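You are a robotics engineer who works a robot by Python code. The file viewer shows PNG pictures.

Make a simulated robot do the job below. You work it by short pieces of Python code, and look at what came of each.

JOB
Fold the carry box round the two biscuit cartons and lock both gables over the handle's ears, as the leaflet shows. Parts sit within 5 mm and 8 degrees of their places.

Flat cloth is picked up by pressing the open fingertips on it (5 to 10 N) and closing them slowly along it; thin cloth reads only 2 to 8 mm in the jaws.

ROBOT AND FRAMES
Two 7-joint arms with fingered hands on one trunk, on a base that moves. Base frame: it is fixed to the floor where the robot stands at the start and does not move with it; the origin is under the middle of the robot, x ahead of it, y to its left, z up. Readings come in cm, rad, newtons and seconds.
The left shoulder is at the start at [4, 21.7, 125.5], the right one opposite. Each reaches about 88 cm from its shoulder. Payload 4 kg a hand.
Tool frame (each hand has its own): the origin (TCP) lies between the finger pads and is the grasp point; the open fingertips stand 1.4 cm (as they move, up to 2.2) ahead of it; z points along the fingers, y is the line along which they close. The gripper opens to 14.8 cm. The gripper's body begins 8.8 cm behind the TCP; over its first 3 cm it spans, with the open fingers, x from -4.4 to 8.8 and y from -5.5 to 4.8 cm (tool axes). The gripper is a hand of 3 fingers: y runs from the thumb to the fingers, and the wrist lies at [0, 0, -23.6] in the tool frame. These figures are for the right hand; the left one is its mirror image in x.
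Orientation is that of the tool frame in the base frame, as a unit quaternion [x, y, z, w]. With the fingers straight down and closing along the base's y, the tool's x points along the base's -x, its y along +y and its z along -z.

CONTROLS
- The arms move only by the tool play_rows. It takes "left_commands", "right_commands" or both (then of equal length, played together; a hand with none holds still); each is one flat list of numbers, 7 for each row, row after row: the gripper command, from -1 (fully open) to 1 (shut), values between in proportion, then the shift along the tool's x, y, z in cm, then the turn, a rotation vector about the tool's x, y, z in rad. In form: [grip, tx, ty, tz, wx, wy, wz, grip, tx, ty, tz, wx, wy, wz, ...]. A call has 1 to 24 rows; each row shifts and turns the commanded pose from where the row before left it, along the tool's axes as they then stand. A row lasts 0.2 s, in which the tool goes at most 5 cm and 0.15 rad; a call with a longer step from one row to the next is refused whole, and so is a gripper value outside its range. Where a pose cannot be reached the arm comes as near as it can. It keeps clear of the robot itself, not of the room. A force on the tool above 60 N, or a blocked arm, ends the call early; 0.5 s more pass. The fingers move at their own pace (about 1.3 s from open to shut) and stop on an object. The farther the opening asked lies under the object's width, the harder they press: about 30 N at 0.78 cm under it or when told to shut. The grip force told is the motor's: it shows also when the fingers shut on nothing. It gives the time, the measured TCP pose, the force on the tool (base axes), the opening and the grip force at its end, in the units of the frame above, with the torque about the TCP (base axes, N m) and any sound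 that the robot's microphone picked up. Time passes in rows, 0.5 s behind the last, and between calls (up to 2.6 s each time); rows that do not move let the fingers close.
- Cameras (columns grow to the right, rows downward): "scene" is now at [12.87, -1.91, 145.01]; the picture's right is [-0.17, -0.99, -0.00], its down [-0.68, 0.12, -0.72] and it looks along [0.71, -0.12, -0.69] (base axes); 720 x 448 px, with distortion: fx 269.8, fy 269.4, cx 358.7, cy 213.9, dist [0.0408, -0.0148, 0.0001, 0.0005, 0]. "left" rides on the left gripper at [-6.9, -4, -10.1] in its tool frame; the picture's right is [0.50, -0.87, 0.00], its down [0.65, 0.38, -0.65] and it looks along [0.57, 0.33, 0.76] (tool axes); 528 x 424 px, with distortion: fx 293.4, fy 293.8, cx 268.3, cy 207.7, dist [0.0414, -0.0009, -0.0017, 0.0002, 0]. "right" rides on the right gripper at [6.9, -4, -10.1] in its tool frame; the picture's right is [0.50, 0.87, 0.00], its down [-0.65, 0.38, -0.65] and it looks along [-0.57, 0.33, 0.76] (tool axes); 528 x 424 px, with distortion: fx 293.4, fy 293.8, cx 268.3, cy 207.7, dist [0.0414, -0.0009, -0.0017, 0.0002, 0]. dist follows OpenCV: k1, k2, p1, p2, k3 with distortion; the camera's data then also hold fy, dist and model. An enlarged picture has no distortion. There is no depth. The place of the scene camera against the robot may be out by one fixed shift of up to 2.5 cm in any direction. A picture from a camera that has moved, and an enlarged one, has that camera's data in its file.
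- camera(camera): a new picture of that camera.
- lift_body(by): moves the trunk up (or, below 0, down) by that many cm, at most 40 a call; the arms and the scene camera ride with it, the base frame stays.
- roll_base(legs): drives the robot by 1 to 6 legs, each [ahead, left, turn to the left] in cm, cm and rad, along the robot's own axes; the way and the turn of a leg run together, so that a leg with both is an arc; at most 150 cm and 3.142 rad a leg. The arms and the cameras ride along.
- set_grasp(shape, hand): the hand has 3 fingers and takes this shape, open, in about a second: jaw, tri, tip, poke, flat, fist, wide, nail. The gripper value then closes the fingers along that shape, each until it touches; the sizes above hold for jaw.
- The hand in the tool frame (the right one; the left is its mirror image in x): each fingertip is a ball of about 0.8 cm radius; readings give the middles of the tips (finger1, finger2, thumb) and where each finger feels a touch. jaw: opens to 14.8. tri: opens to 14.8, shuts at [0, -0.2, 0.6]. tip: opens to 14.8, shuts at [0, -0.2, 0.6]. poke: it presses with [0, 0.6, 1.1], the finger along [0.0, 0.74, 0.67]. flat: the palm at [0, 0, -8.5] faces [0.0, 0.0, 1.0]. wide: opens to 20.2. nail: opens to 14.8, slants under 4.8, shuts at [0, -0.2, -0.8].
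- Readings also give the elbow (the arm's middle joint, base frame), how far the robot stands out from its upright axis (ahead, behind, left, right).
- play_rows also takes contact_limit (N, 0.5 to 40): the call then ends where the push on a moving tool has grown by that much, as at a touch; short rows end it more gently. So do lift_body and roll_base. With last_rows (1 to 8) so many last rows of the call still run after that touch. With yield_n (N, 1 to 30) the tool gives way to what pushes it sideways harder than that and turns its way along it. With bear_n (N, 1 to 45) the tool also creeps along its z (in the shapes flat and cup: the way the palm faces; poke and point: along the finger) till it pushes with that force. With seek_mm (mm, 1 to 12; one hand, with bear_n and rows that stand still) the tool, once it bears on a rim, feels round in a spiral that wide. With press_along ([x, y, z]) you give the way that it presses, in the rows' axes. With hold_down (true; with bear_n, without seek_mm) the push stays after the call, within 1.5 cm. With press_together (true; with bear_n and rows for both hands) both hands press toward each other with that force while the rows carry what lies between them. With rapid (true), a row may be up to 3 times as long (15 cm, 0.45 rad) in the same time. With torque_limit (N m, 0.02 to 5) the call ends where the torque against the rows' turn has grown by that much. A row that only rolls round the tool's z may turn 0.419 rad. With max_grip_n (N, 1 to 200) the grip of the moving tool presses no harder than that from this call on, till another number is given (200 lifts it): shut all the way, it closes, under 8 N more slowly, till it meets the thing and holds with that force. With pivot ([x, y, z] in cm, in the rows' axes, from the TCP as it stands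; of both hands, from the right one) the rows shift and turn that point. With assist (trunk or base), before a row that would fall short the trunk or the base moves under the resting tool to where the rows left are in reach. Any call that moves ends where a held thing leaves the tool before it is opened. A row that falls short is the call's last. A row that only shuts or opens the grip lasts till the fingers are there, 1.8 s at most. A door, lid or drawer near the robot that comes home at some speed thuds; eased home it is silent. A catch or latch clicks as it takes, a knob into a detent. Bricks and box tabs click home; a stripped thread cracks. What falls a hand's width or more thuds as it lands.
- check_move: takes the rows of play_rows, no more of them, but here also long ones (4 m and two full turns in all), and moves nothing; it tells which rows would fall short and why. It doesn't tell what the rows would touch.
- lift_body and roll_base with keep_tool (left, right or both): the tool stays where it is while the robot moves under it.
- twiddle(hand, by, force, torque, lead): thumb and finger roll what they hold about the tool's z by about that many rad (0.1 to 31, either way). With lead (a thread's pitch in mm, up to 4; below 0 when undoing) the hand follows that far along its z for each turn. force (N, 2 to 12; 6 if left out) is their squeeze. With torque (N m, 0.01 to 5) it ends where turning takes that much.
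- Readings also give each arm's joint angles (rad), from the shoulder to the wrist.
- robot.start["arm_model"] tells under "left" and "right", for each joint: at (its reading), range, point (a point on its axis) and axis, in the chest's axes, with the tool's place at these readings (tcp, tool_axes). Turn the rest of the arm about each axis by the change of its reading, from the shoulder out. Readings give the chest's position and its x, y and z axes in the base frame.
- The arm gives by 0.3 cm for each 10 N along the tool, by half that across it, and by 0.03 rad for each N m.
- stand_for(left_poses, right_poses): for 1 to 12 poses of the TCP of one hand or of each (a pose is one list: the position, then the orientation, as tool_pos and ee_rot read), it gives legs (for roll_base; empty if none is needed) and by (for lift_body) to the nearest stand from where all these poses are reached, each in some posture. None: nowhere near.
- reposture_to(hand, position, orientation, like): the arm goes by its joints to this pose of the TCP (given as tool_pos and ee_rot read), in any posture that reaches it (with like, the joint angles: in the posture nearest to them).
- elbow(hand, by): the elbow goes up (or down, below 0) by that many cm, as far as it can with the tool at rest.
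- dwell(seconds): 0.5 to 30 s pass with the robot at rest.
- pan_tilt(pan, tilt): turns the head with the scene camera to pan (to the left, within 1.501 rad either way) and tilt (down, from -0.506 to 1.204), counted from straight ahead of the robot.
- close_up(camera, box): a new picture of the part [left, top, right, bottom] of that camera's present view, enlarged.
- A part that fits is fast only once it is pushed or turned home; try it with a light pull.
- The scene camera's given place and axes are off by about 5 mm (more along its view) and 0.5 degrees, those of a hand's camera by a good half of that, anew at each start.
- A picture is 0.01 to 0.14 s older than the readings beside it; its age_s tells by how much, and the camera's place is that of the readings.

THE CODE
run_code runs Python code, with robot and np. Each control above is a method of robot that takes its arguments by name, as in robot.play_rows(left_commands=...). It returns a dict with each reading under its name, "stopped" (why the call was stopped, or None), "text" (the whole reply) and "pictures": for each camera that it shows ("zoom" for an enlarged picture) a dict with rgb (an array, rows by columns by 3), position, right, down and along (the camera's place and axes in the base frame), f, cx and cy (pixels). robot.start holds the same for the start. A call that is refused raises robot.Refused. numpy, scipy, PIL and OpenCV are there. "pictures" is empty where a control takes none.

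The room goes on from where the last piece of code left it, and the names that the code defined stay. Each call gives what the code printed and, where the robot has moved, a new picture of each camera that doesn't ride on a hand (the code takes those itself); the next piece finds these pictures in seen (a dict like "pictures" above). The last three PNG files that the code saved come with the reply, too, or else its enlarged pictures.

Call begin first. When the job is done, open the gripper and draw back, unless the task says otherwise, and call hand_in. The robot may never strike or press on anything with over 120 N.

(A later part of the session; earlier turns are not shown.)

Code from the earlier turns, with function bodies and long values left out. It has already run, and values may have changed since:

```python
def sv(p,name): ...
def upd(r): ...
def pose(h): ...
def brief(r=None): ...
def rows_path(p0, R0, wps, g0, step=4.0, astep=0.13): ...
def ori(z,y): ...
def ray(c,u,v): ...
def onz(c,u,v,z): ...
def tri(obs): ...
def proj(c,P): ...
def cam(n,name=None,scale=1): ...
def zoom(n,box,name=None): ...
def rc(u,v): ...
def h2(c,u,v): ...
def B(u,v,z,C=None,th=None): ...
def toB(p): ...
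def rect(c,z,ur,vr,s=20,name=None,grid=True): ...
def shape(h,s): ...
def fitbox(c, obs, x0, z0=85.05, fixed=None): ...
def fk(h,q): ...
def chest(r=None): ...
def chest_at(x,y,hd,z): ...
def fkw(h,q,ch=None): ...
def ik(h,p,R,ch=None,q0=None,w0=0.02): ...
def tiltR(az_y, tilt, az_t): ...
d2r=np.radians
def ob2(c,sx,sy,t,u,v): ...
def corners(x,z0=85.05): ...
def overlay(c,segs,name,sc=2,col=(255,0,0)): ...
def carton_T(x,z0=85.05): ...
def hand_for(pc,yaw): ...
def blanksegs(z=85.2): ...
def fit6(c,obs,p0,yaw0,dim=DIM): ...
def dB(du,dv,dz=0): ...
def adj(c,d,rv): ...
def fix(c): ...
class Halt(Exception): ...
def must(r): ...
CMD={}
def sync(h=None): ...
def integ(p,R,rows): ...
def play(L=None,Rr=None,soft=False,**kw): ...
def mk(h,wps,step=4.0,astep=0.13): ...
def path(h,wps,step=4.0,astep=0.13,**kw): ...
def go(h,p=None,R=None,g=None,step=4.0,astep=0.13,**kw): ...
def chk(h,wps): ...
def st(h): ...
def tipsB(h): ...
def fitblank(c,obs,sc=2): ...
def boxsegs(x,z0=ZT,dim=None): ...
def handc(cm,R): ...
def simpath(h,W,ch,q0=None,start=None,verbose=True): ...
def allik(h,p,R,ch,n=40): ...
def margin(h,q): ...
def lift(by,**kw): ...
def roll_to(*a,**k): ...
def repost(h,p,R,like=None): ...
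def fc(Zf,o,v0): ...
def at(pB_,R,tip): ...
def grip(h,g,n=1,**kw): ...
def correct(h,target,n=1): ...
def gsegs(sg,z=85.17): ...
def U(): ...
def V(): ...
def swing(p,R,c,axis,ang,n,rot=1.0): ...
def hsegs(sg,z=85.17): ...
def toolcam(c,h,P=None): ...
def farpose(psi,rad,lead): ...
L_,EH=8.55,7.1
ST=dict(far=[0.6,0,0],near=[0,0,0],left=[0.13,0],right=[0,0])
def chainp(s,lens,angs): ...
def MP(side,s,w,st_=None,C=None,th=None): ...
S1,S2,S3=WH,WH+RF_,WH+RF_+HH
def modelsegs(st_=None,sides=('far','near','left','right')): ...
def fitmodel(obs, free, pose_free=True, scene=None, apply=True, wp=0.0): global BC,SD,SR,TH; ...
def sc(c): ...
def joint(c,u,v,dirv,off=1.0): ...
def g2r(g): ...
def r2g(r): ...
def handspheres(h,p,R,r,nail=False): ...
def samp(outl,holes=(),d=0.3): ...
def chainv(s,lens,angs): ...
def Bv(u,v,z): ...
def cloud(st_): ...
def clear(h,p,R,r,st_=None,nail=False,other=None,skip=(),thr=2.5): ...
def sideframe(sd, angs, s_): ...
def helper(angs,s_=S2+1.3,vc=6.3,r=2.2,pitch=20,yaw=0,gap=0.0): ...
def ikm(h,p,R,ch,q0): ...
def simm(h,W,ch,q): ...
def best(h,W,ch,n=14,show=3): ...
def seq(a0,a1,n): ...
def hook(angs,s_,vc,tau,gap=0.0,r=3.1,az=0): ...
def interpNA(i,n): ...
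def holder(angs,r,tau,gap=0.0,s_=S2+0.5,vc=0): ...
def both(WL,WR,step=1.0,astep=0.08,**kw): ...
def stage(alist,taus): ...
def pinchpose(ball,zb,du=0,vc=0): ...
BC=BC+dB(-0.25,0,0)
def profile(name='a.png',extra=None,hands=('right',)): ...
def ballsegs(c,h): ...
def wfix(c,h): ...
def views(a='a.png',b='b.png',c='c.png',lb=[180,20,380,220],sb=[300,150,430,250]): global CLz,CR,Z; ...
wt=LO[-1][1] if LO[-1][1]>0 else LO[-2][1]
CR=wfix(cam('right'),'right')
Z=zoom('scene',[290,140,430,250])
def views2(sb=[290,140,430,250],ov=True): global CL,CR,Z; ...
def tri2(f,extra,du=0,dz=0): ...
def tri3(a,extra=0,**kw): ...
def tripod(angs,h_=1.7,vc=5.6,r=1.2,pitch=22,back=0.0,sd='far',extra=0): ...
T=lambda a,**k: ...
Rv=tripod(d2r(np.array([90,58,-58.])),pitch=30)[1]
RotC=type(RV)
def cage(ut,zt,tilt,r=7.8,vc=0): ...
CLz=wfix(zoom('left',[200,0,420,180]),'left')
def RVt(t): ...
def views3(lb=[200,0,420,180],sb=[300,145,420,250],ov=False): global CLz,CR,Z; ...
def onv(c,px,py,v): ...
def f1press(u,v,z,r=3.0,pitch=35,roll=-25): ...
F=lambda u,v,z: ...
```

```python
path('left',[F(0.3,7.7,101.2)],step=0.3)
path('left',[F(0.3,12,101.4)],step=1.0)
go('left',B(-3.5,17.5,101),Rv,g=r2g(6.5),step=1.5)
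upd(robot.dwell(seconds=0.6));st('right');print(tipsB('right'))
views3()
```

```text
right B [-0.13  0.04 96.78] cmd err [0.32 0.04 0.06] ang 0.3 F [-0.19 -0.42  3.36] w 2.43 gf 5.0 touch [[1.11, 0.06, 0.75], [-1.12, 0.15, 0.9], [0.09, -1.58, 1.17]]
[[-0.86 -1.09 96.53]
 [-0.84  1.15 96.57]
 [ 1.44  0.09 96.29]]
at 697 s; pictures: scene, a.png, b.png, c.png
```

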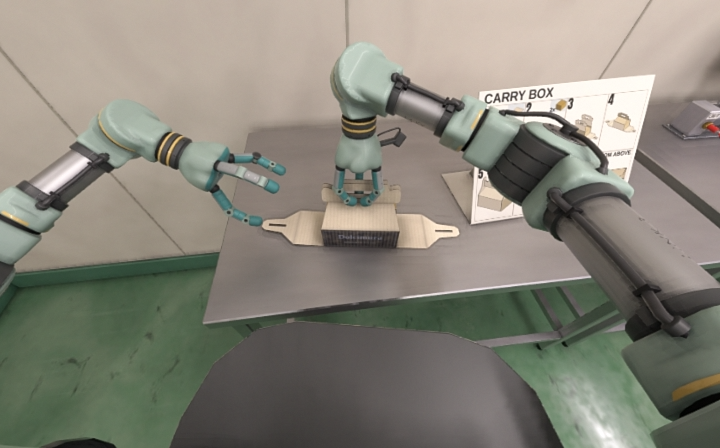

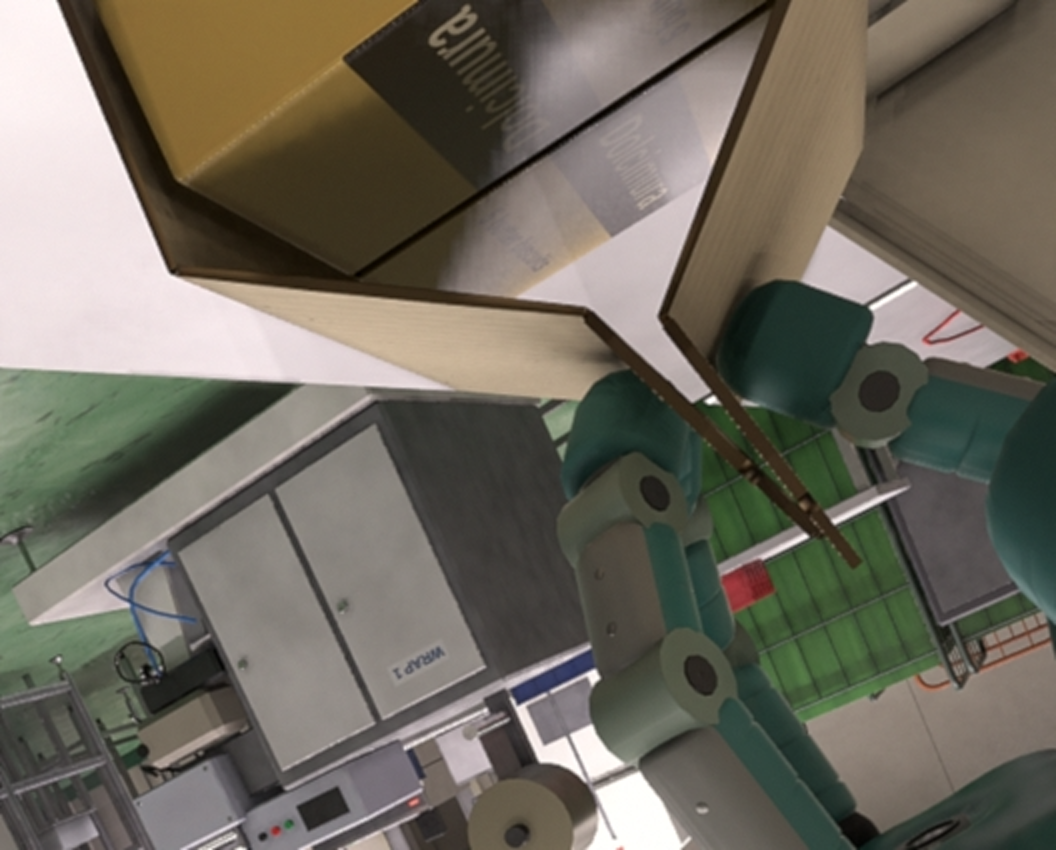

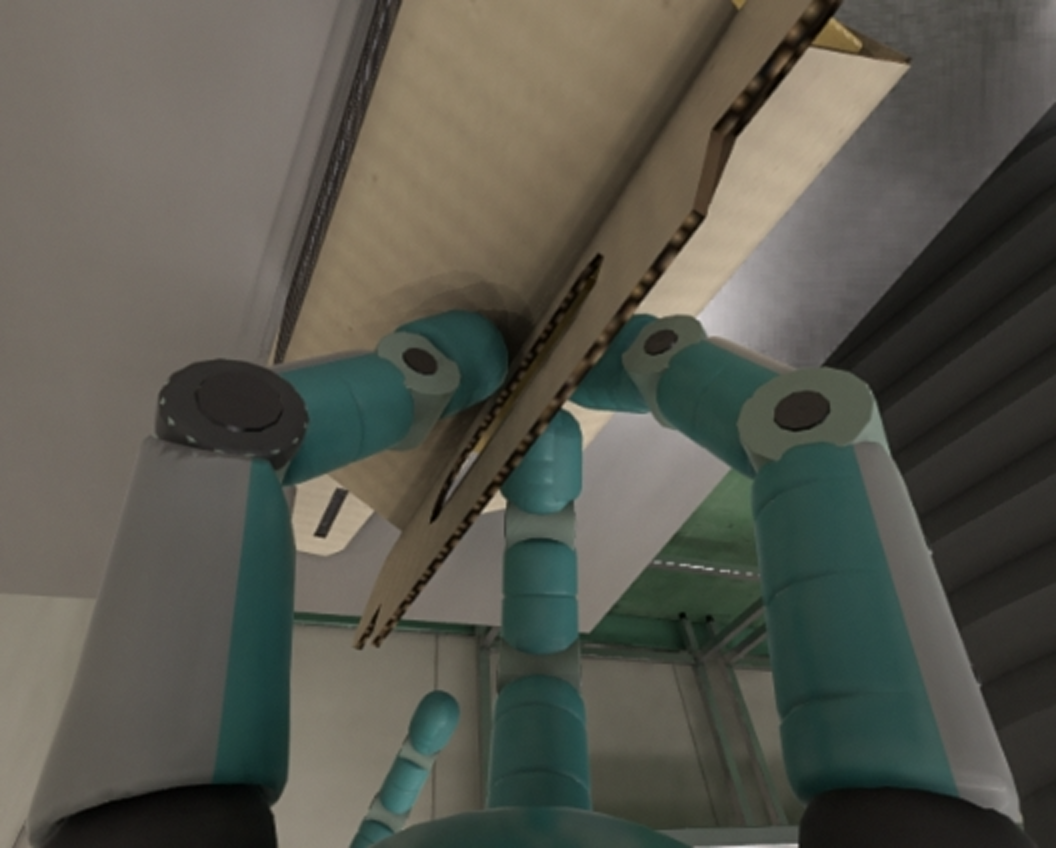

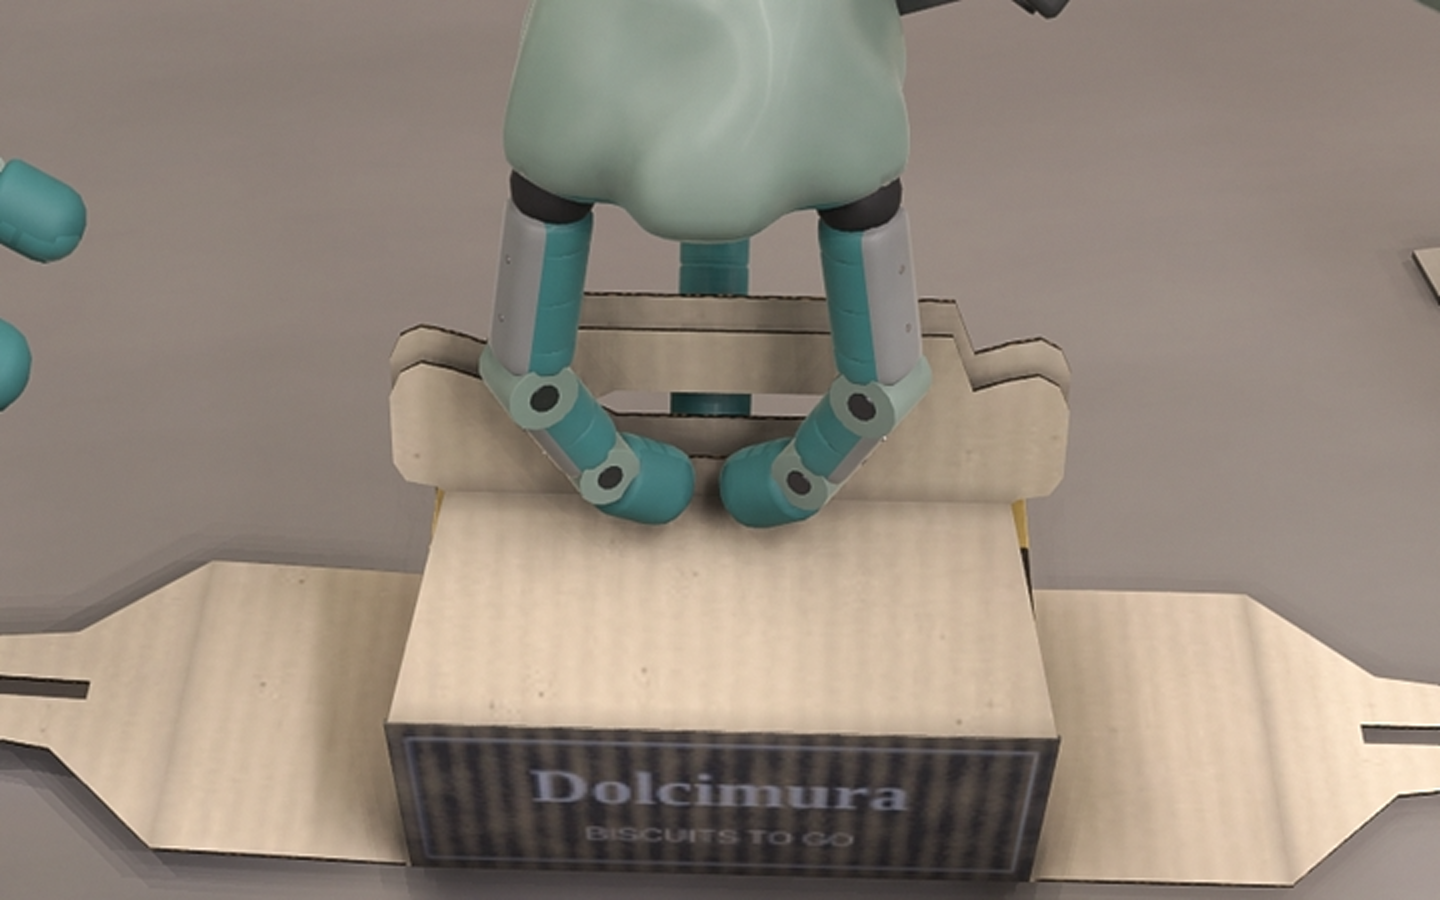

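```python
st('left');print(toB(CLz['position']))
for n_,px,py,v in[('near S1',173,272,8.45),('near S2',587,312,7.2),('far S2',664,316,7.2),('near tip',817,535,5.45),('far tip',856,564,5.45),('near hump',752,476,7.75),('far hump',808,507,7.75),('far S1 r',863,143,-8.45),('carton',178,182,8.13)]:
    print(n_,onv(CLz,px,py,v))
print(chest())
```

```text
left B [ -3.45  17.55 100.83] cmd err [ 0.05  0.05 -0.17] ang 0.4 F [ 0.01 -0.4   0.27] w 11.09 gf 0.2 touch None
[ 1.46 29.35 99.84]
near S1 [-5.49 92.05]
near S2 [-0.56 95.31]
far S2 [ 0.36 95.9 ]
near tip [ 1.05 99.55]
far tip [  1.4  100.21]
near hump [ 0.62 98.46]
far hump [ 1.12 99.19]
far S1 r [ 4.79 92.04]
carton [-4.95 90.93]
(array([ 15.27,  -7.96, 121.36]), array([[ 0.99,  0.16,  0.  ],
       [-0.16,  0.99,  0.  ],
       [-0.  , -0.  ,  1.  ]]))
at 697 s; pictures: none, as the robot has not moved
```

```python
ST['near']=list(d2r(np.array([87.5,59.5,-36.])));ST['far']=list(d2r(np.array([93,46.5,-63.])))
for sd in('near','far'): print(sd,[toB(MP(sd,x,0))[[0,2]] for x in (S1,S2,S2+3.6,S3)])
pr,nr,tr=sideframe('far',ST['far'],S1+4.5)
F2=lambda gap,v=6.0: f1press(*(toB(pr+nr*(0.88+gap))+[0,v,0]),r=2.2,pitch=38,roll=-22)
oth=('right',*pose('right'),1.5)
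for gap,v in((1.2,12),(1.2,9),(1.2,6),(0,6)):
    p,R,g=F2(gap,v);print(toB(p),clear('left',p,R,2.2,other=oth),clear('left',p,R,2.2,skip=[('far','f1tip')]).get('far'))
print(chk('left',[F2(1.2,13),F2(0)]))
path('left',[F2(1.2,14)],step=1.5)
path('left',[F2(1.0,6)],step=1.0,contact_limit=3)
upd(robot.dwell(seconds=0.5));st('left');print(tipsB('left'))
views3(lb=[130,0,400,260])
```

```text
near [array([-5.46, 92.12]), array([-0.44, 95.39]), array([ 0.85, 98.75]), array([ 1.18, 99.61])]
far [array([ 4.79, 92.12]), array([ 0.24, 96.01]), array([ 1.08, 99.51]), array([  1.3 , 100.41])]
[ 4.46 11.64 98.01] {} None
[ 4.46  8.64 98.01] {'far': ('f1L0', 1.4), 'near': ('f1L0', 1.5)} ('f1L0', 1.4)
[ 4.46  5.64 98.01] {'far': ('f1L1', -0.1), 'near': ('f1L1', -0.0), 'hand': ('f2tip', 'thL1', 1.8)} ('f1L1', -0.1)
[ 3.68  5.64 97.1 ] {'far': ('f1L0', -0.5), 'near': ('f1L1', -0.3), 'hand': ('f2tip', 'thL1', 1.9)} ('f1L0', -0.5)
every row is in reach
True
left B [ 4.43  5.48 97.74] cmd err [ 0.1  -0.16 -0.12] ang 0.4 F [ 1.67  1.63 -0.41] w 3.08 gf 0.1 touch [[-3.52, 2.87, -1.28], None, None]
[[ 2.78  6.02 96.07]
 [ 4.07  3.56 99.17]
 [ 6.61  5.53 96.71]]
at 703 s; pictures: scene, a.png, b.png, c.png
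```

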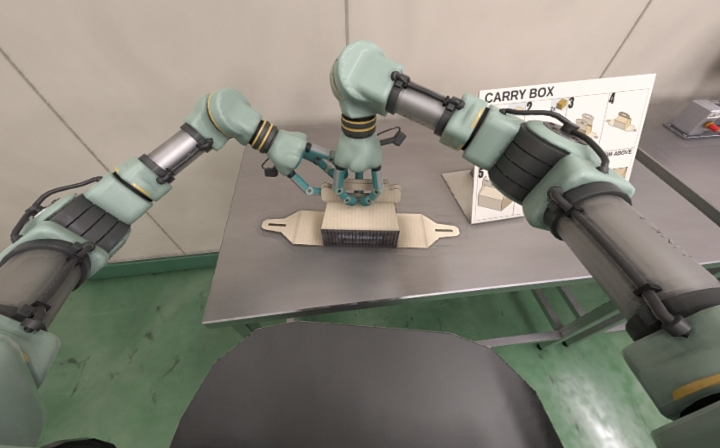

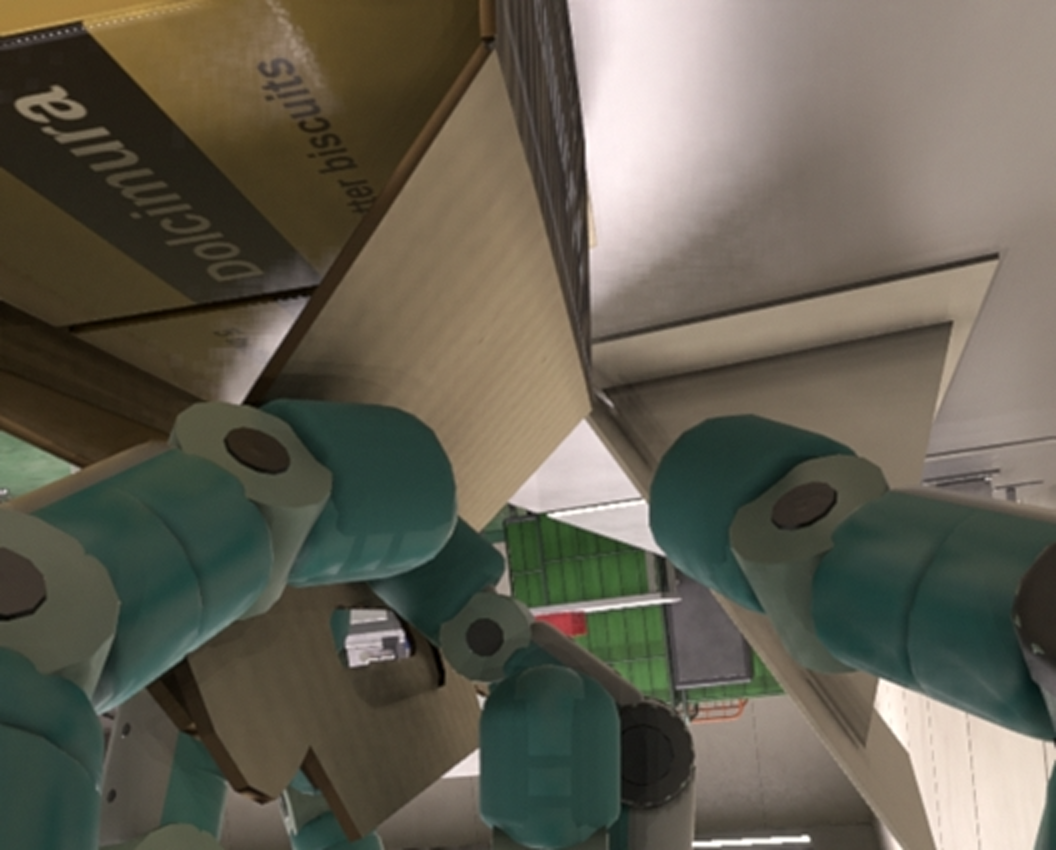

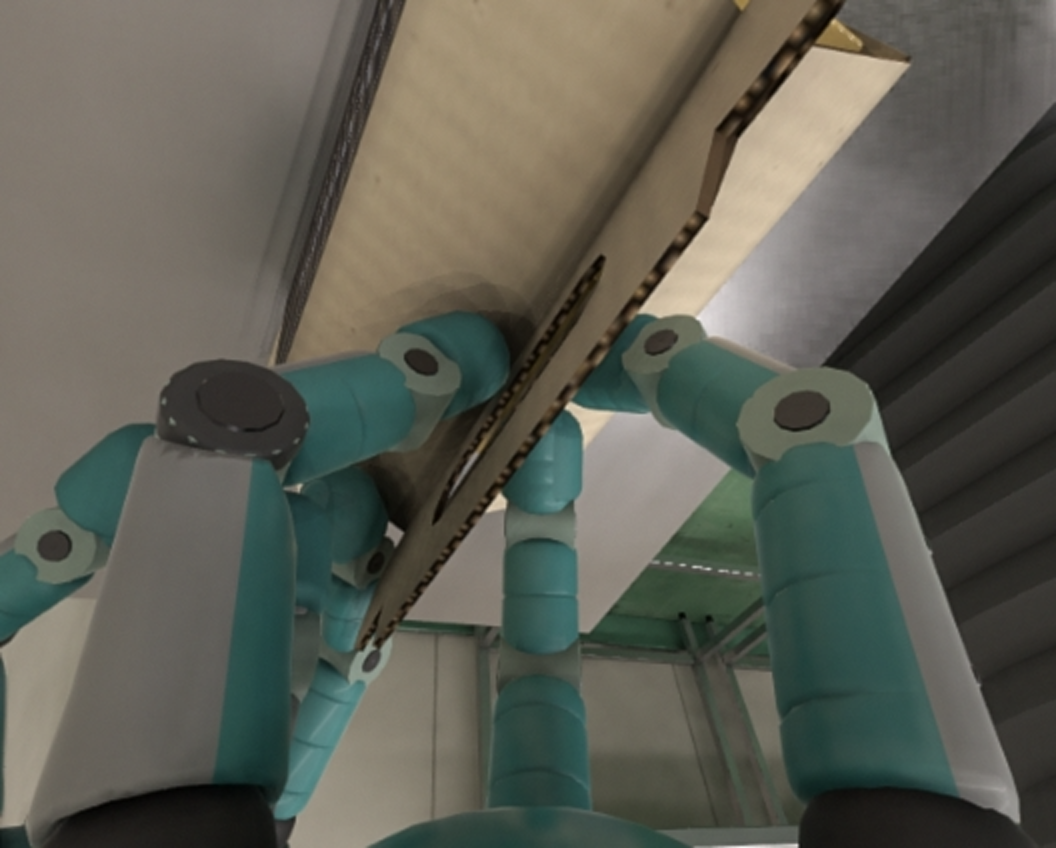

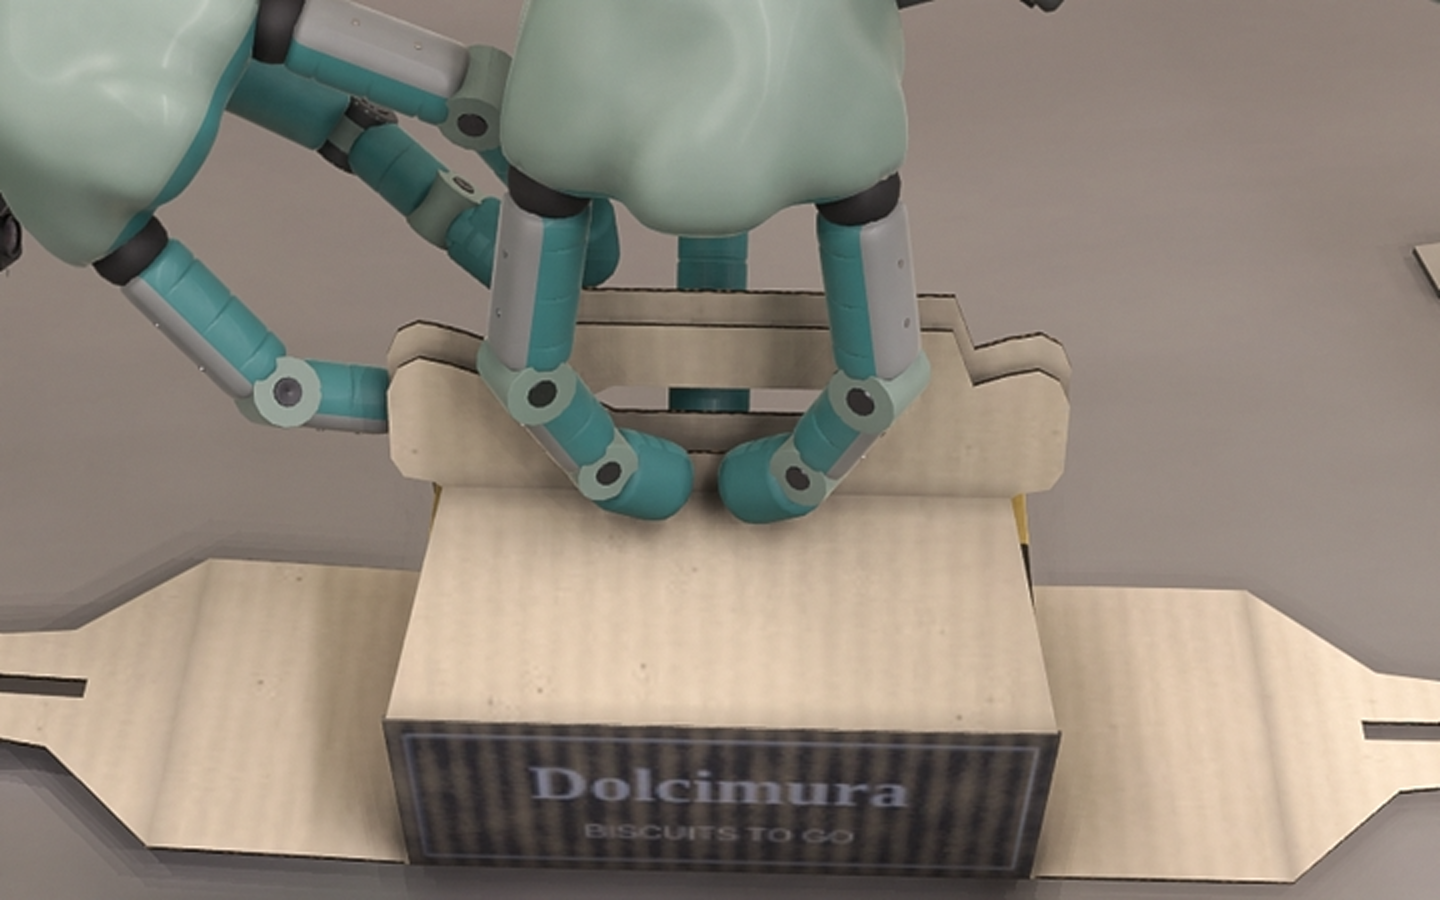

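```python
pr,nr,tr=sideframe('far',ST['far'],S1+4.2)
F2=lambda gap,v=6.0: f1press(*(toB(pr+nr*(0.88+gap))+[0,v,0]),r=2.2,pitch=38,roll=-42)
for gap in(0.8,0,-0.5):
    p,R,g=F2(gap);print(toB(p),clear('left',p,R,2.2,other=oth,skip=[('far','f1tip')]))
assert chk('left',[F2(0.8),F2(-0.6)])
path('left',[F2(0.8)],step=0.5,astep=0.06)
for gap in(0.2,-0.1,-0.35,-0.6):
    path('left',[F2(gap)],step=0.15);r=upd(robot.dwell(seconds=0.5))
    print(gap,tipsB('left')[0],r['left_mean force'],r.get('left_touch'),r['right_mean force'],r['right_grip_width'],r['right_grip_force'])
    if r['left_mean force'][2]>7.0: break
views3(lb=[130,0,400,260])
```

```text
[ 4.78  6.05 96.98] {'far': ('f1L1', -0.6), 'near': ('f1L1', -0.5), 'hand': ('f2tip', 'thL1', 2.6)}
[ 4.26  6.05 96.37] {'far': ('f1L1', -0.7), 'near': ('f1L1', -0.6), 'hand': ('f2tip', 'thL1', 2.7)}
[ 3.94  6.05 95.99] {'far': ('f1L0', -0.7), 'near': ('f1L1', -0.7), 'hand': ('f2tip', 'thL1', 2.7)}
every row is in reach
0.2 [ 2.16  5.84 95.34] [1.24, 0.33, -0.54] [[-3.71, 2.97, -1.69], None, None] [-1.59, -0.72, 2.43] 2.05 5.3
-0.1 [ 2.04  6.03 95.28] [1.3, 1.42, 1.45] [[-3.49, 1.98, -0.03], None, None] [-1.49, -0.43, 1.93] 1.96 5.0
-0.35 [ 2.09  5.94 95.24] [2.1, 0.42, 3.1] [[-3.54, 1.84, -0.02], None, None] [-2.56, 0.61, 2.46] 1.58 5.1
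-0.6 [ 2.02  6.04 95.04] [2.73, -0.13, 5.09] [[-3.46, 1.81, -0.06], None, None] [-2.88, 0.26, 2.29] 1.13 11.9
at 712 s; pictures: scene, a.png, b.png, c.png
```

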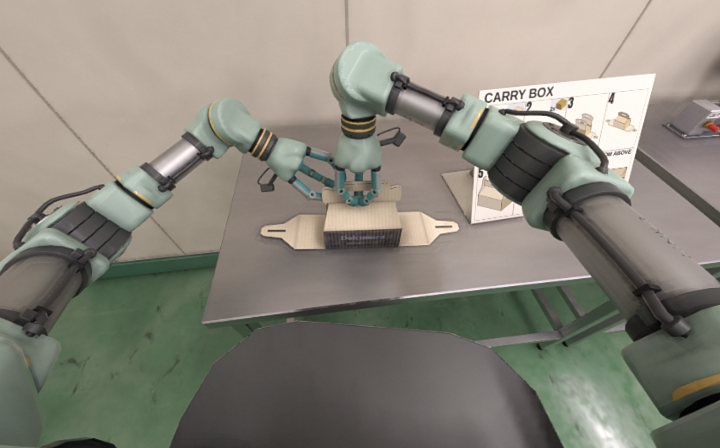

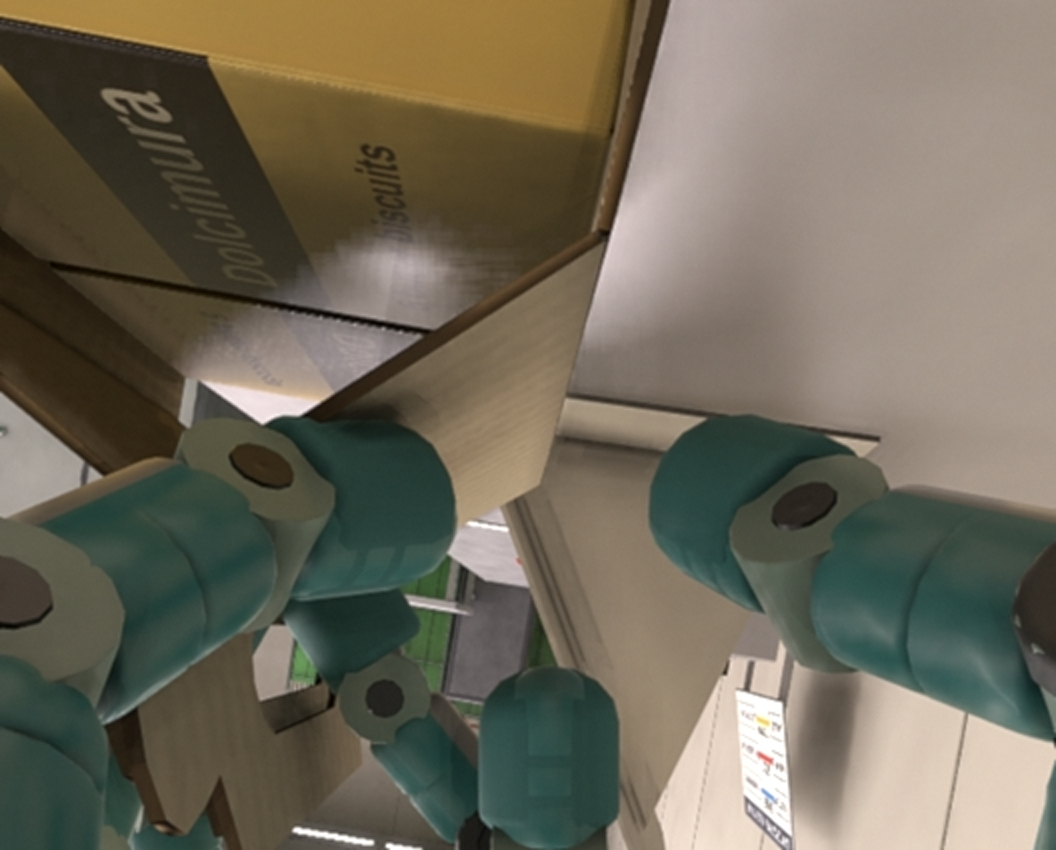

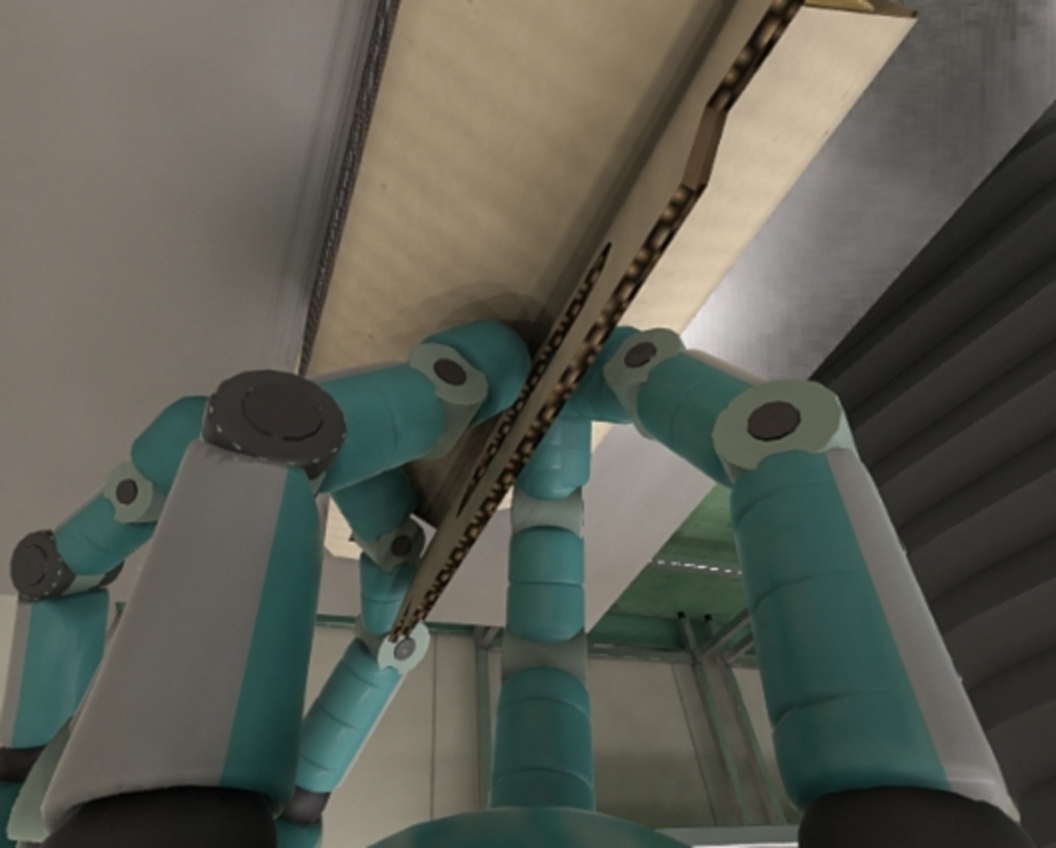

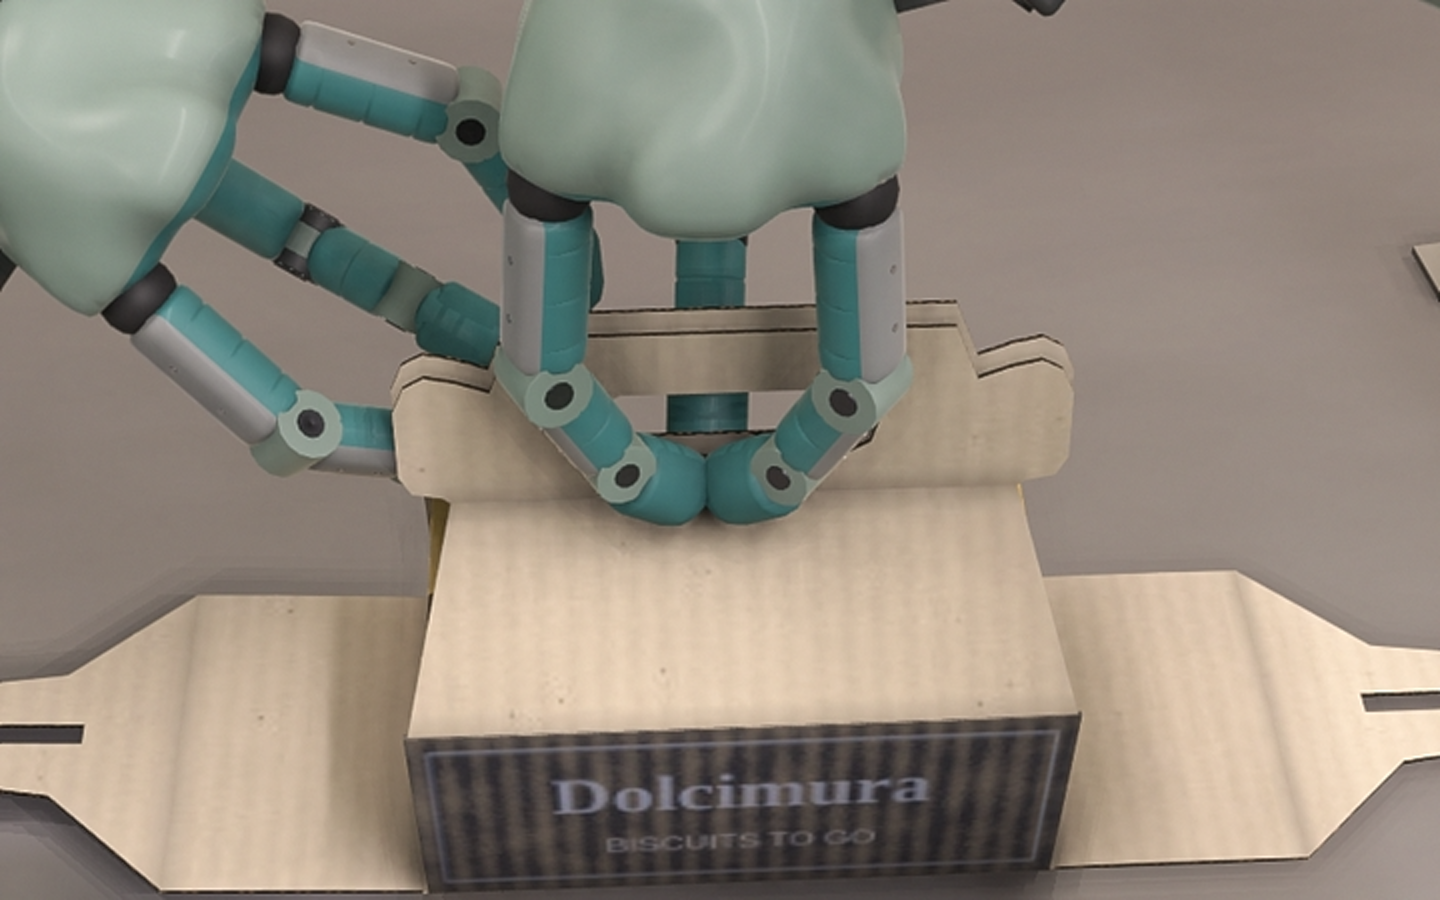

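```python
p,R=CMD['left']
path('left',[(p+dB(1.0,0.3,0.9),R),(p+dB(1.5,8,1.5),R)],step=0.6)
go('left',B(-5.5,17.5,101),Rv,g=r2g(6.5),step=1.5)
upd(robot.dwell(seconds=0.6));st('right');print(tipsB('right'))
views3()
```

```text
right B [-0.33  0.09 96.82] cmd err [0.12 0.09 0.1 ] ang 0.3 F [-0.77  0.42  3.72] w 1.03 gf 13.6 touch [None, None, [0.27, -0.9, 0.85]]
[[-0.9  -0.44 96.52]
 [-0.93  0.59 96.52]
 [ 0.67  0.11 96.35]]
at 719 s; pictures: scene, a.png, b.png, c.png
```

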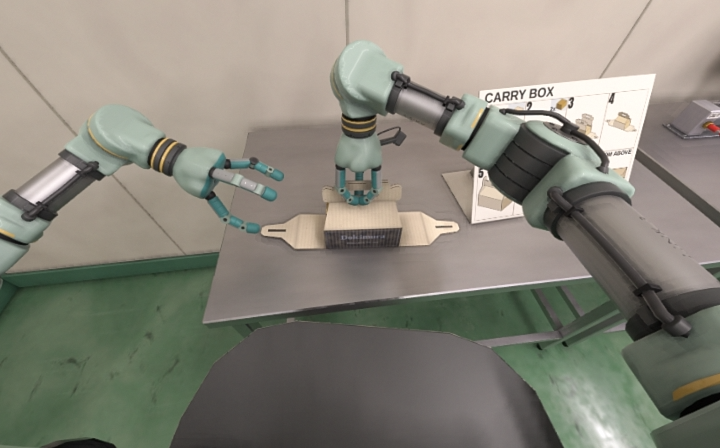

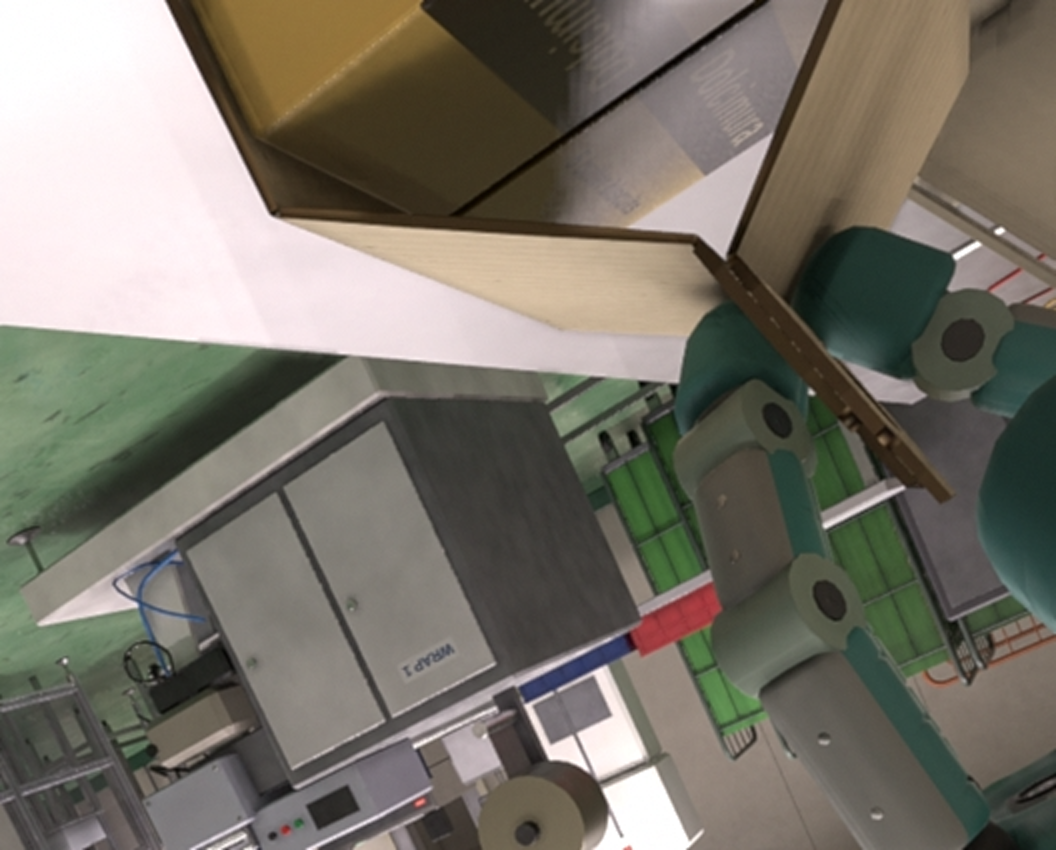

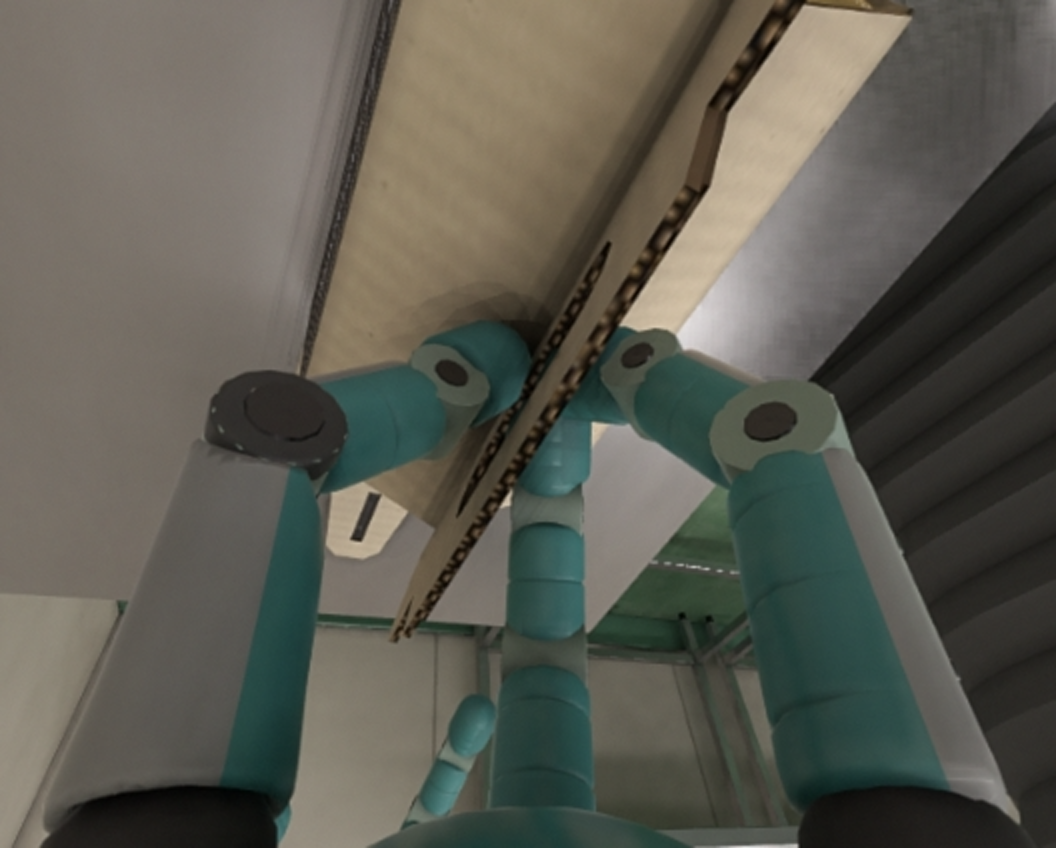

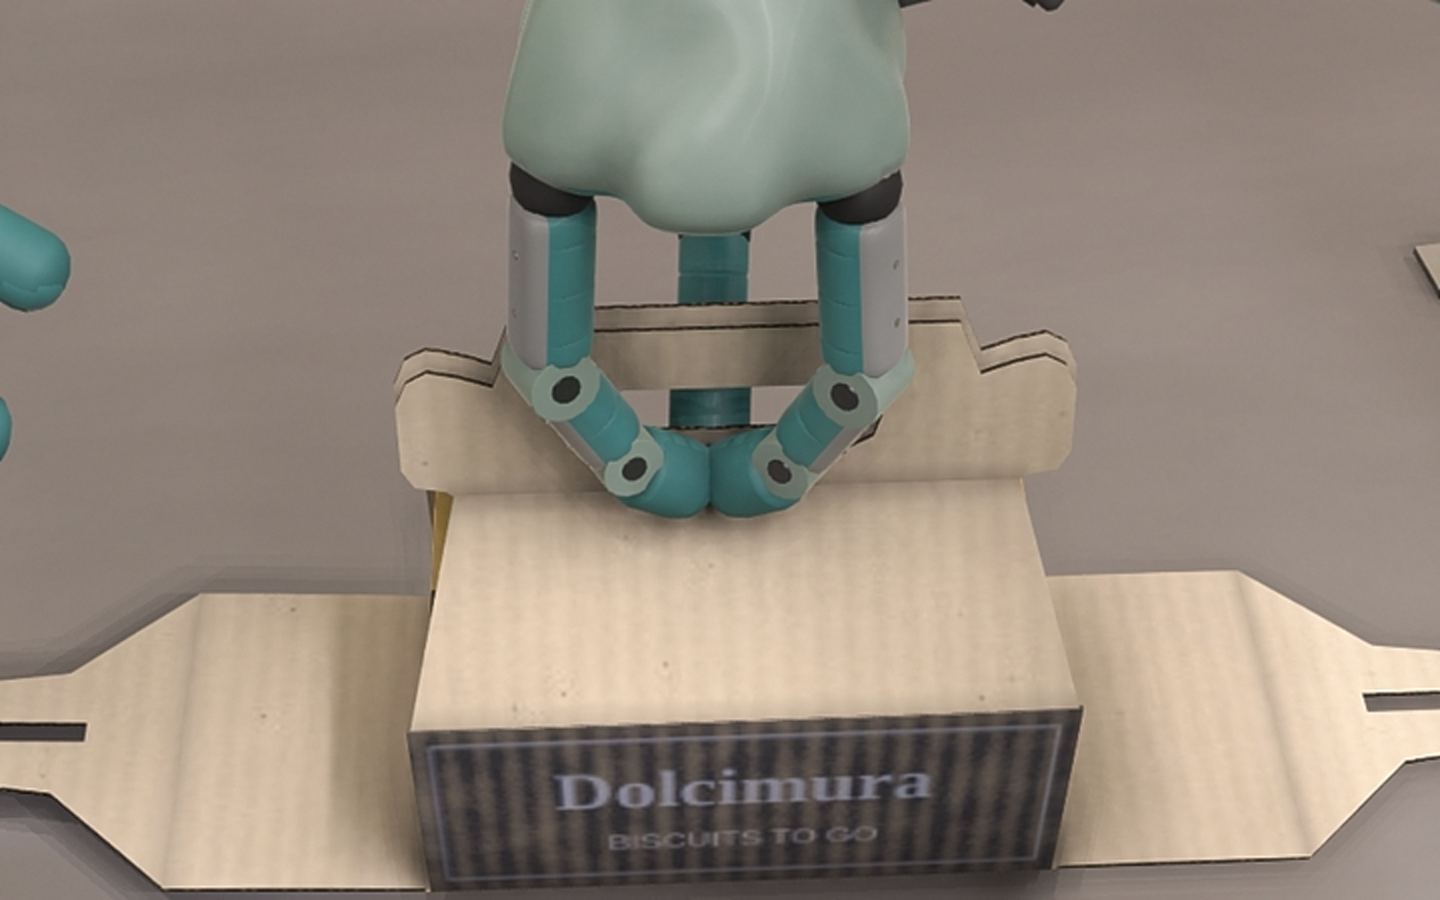

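```python
Zs=sc(Z)
obs=[(Zs,'near',0,8.5,429,892),(Zs,'near',0,-8.5,1056,868),(Zs,'near',S1,8.45,408,732),(Zs,'near',S1,-8.45,1083,706),(Zs,'near',S2,-7.2,1022,478),(Zs,'near',S2,7.2,454,494),(Zs,'near',S3,-wt,961,322),(Zs,'near',16.12,6.1,493,385),
(Zs,'far',S3,-wt,960,298),(Zs,'far',16.12,-6.1,981,348),(Zs,'far',16.12,6.1,492,363),
(Zs,'left',EH,5.16,199,594),(Zs,'left',EH,-5.16,164,889),(Zs,'right',EH,5.16,1237,571),(Zs,'right',EH,-5.16,1309,856),(Zs,'right',EH+2.68,0.34,1363,693),(Zs,'left',EH+2.68,0.34,86,723),
(CLz,'far',S2,7.2,733,257),(CLz,'far',S3,wt,948,498),(CLz,'near',S3,wt,911,484),(CLz,'near',S1,8.45,274,213),(CLz,'near',S1,-8.45,560,329),(CLz,'near',S2,7.2,697,240),(CLz,'far',S1,-8.45,968,72),
(CR,'far',S3,-wt,698,188),(CR,'far',S3,wt,410,634),(CR,'near',S1,-8.45,911,12),(CR,'left',EH+2.68,0,374,494),(CR,'left',EH+6.89,0,357,541)]
s=fitmodel(obs,[('near',0),('near',1),('near',2),('far',0),('far',1),('far',2),('left',0)],scene=True)
print(np.round(s.fun[:2*len(obs)].reshape(-1,2),1).tolist())
for sd in('near','far'): print(sd,[toB(MP(sd,x,0))[[0,2]] for x in (S1,S2,S2+3.6,S3)])
print(tipsB('right'),toB(CMD['right'][0]),BC)
profile('a.png')
```

```text
dpose [-0.4  -0.28] 3.59 TH -3.56 {'far': [91.7, 50.5, -67.7], 'near': [90.9, 56.2, -42.0], 'left': [3.3, 0.0], 'right': [0.0, 0.0]} res 5.2 ('scene', array([-0.53,  1.47, -1.35]), array([-0.13,  1.16, -1.58]))
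[[0.8, -1.9], [-1.9, -1.2], [0.3, -0.0], [-0.1, 1.4], [-0.6, -1.2], [-0.3, -0.5], [0.6, -1.0], [-1.7, -1.0], [1.2, 1.1], [2.4, 0.7], [-1.7, 0.3], [0.4, 0.9], [-0.2, 0.4], [0.4, 0.1], [0.6, 0.0], [-1.0, 0.6], [0.9, 1.4], [-1.5, -0.4], [-3.5, 3.2], [0.9, 1.6], [-0.2, 0.3], [-1.2, -0.7], [2.4, -1.3], [0.8, -0.8], [-1.5, -3.3], [-5.2, 4.4], [4.8, 3.1], [1.2, 1.3], [-0.6, 1.8]]
near [array([-5.05, 92.13]), array([-0.02, 95.38]), array([ 0.92, 98.85]), array([ 1.17, 99.74])]
far [array([ 4.95, 92.13]), array([ 0.22, 95.8 ]), array([ 1.18, 99.27]), array([  1.42, 100.15])]
[[-0.51 -0.13 96.52]
 [-0.48  0.9  96.52]
 [ 1.09  0.32 96.35]] [-0.03  0.28 96.72] [ 65.86 -12.76  85.2 ]
at 719 s; pictures: a.png
```

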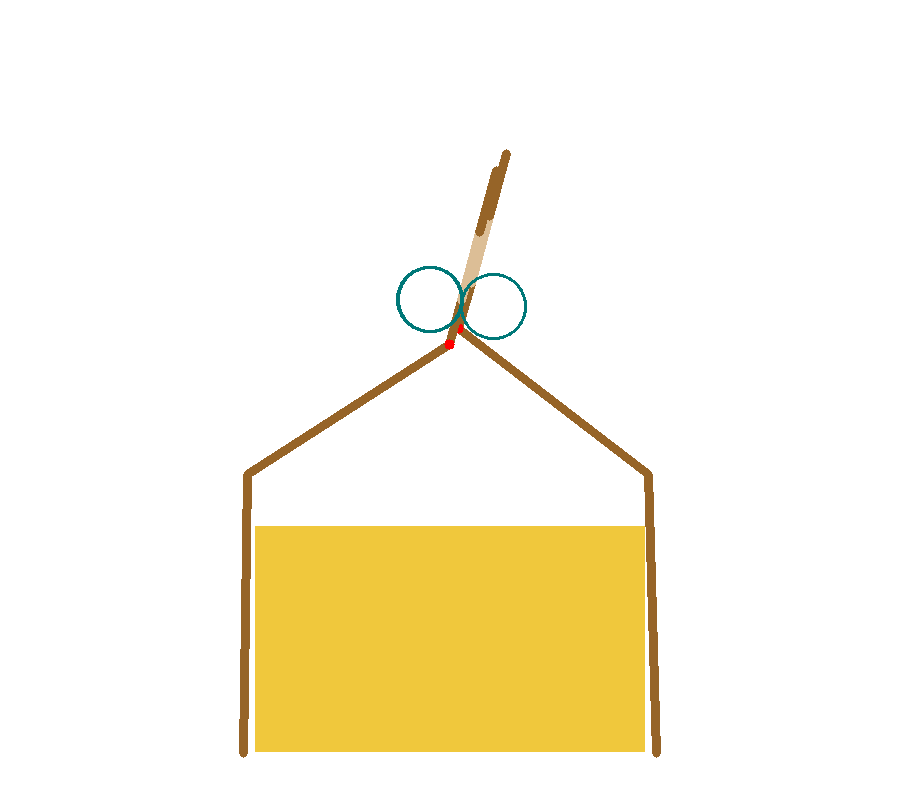

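```python
cpt=B(0.1,0,95.9)
def rollabout(p,R,c,deg):
    Q=RotC.from_rotvec(V()*d2r(deg));return c+Q.apply(p-c),Q*R
PR0,RR0=CMD['right']
grip('right',1.0,2,max_grip_n=24)
W=[rollabout(PR0,RR0,cpt,-a) for a in np.linspace(2,20,10)]
assert chk('right',W[-1:])
path('right',W)
r=upd(robot.dwell(seconds=0.6));st('right');print(tipsB('right'),r['right_moment'])
views3(lb=[220,0,440,180])
```

```text
every row is in reach
right B [-0.19  0.34 96.61] cmd err [ 0.12  0.06 -0.01] ang 0.2 F [0.1  0.1  0.16] w 1.12 gf 24.1 touch [None, None, [-0.04, -0.52, 0.29]]
[[-0.68 -0.3  96.21]
 [-0.57  0.78 96.26]
 [ 0.91  0.3  96.5 ]] [-0.01, 0.09, -0.04]
at 723 s; pictures: scene, a.png, b.png, c.png
```

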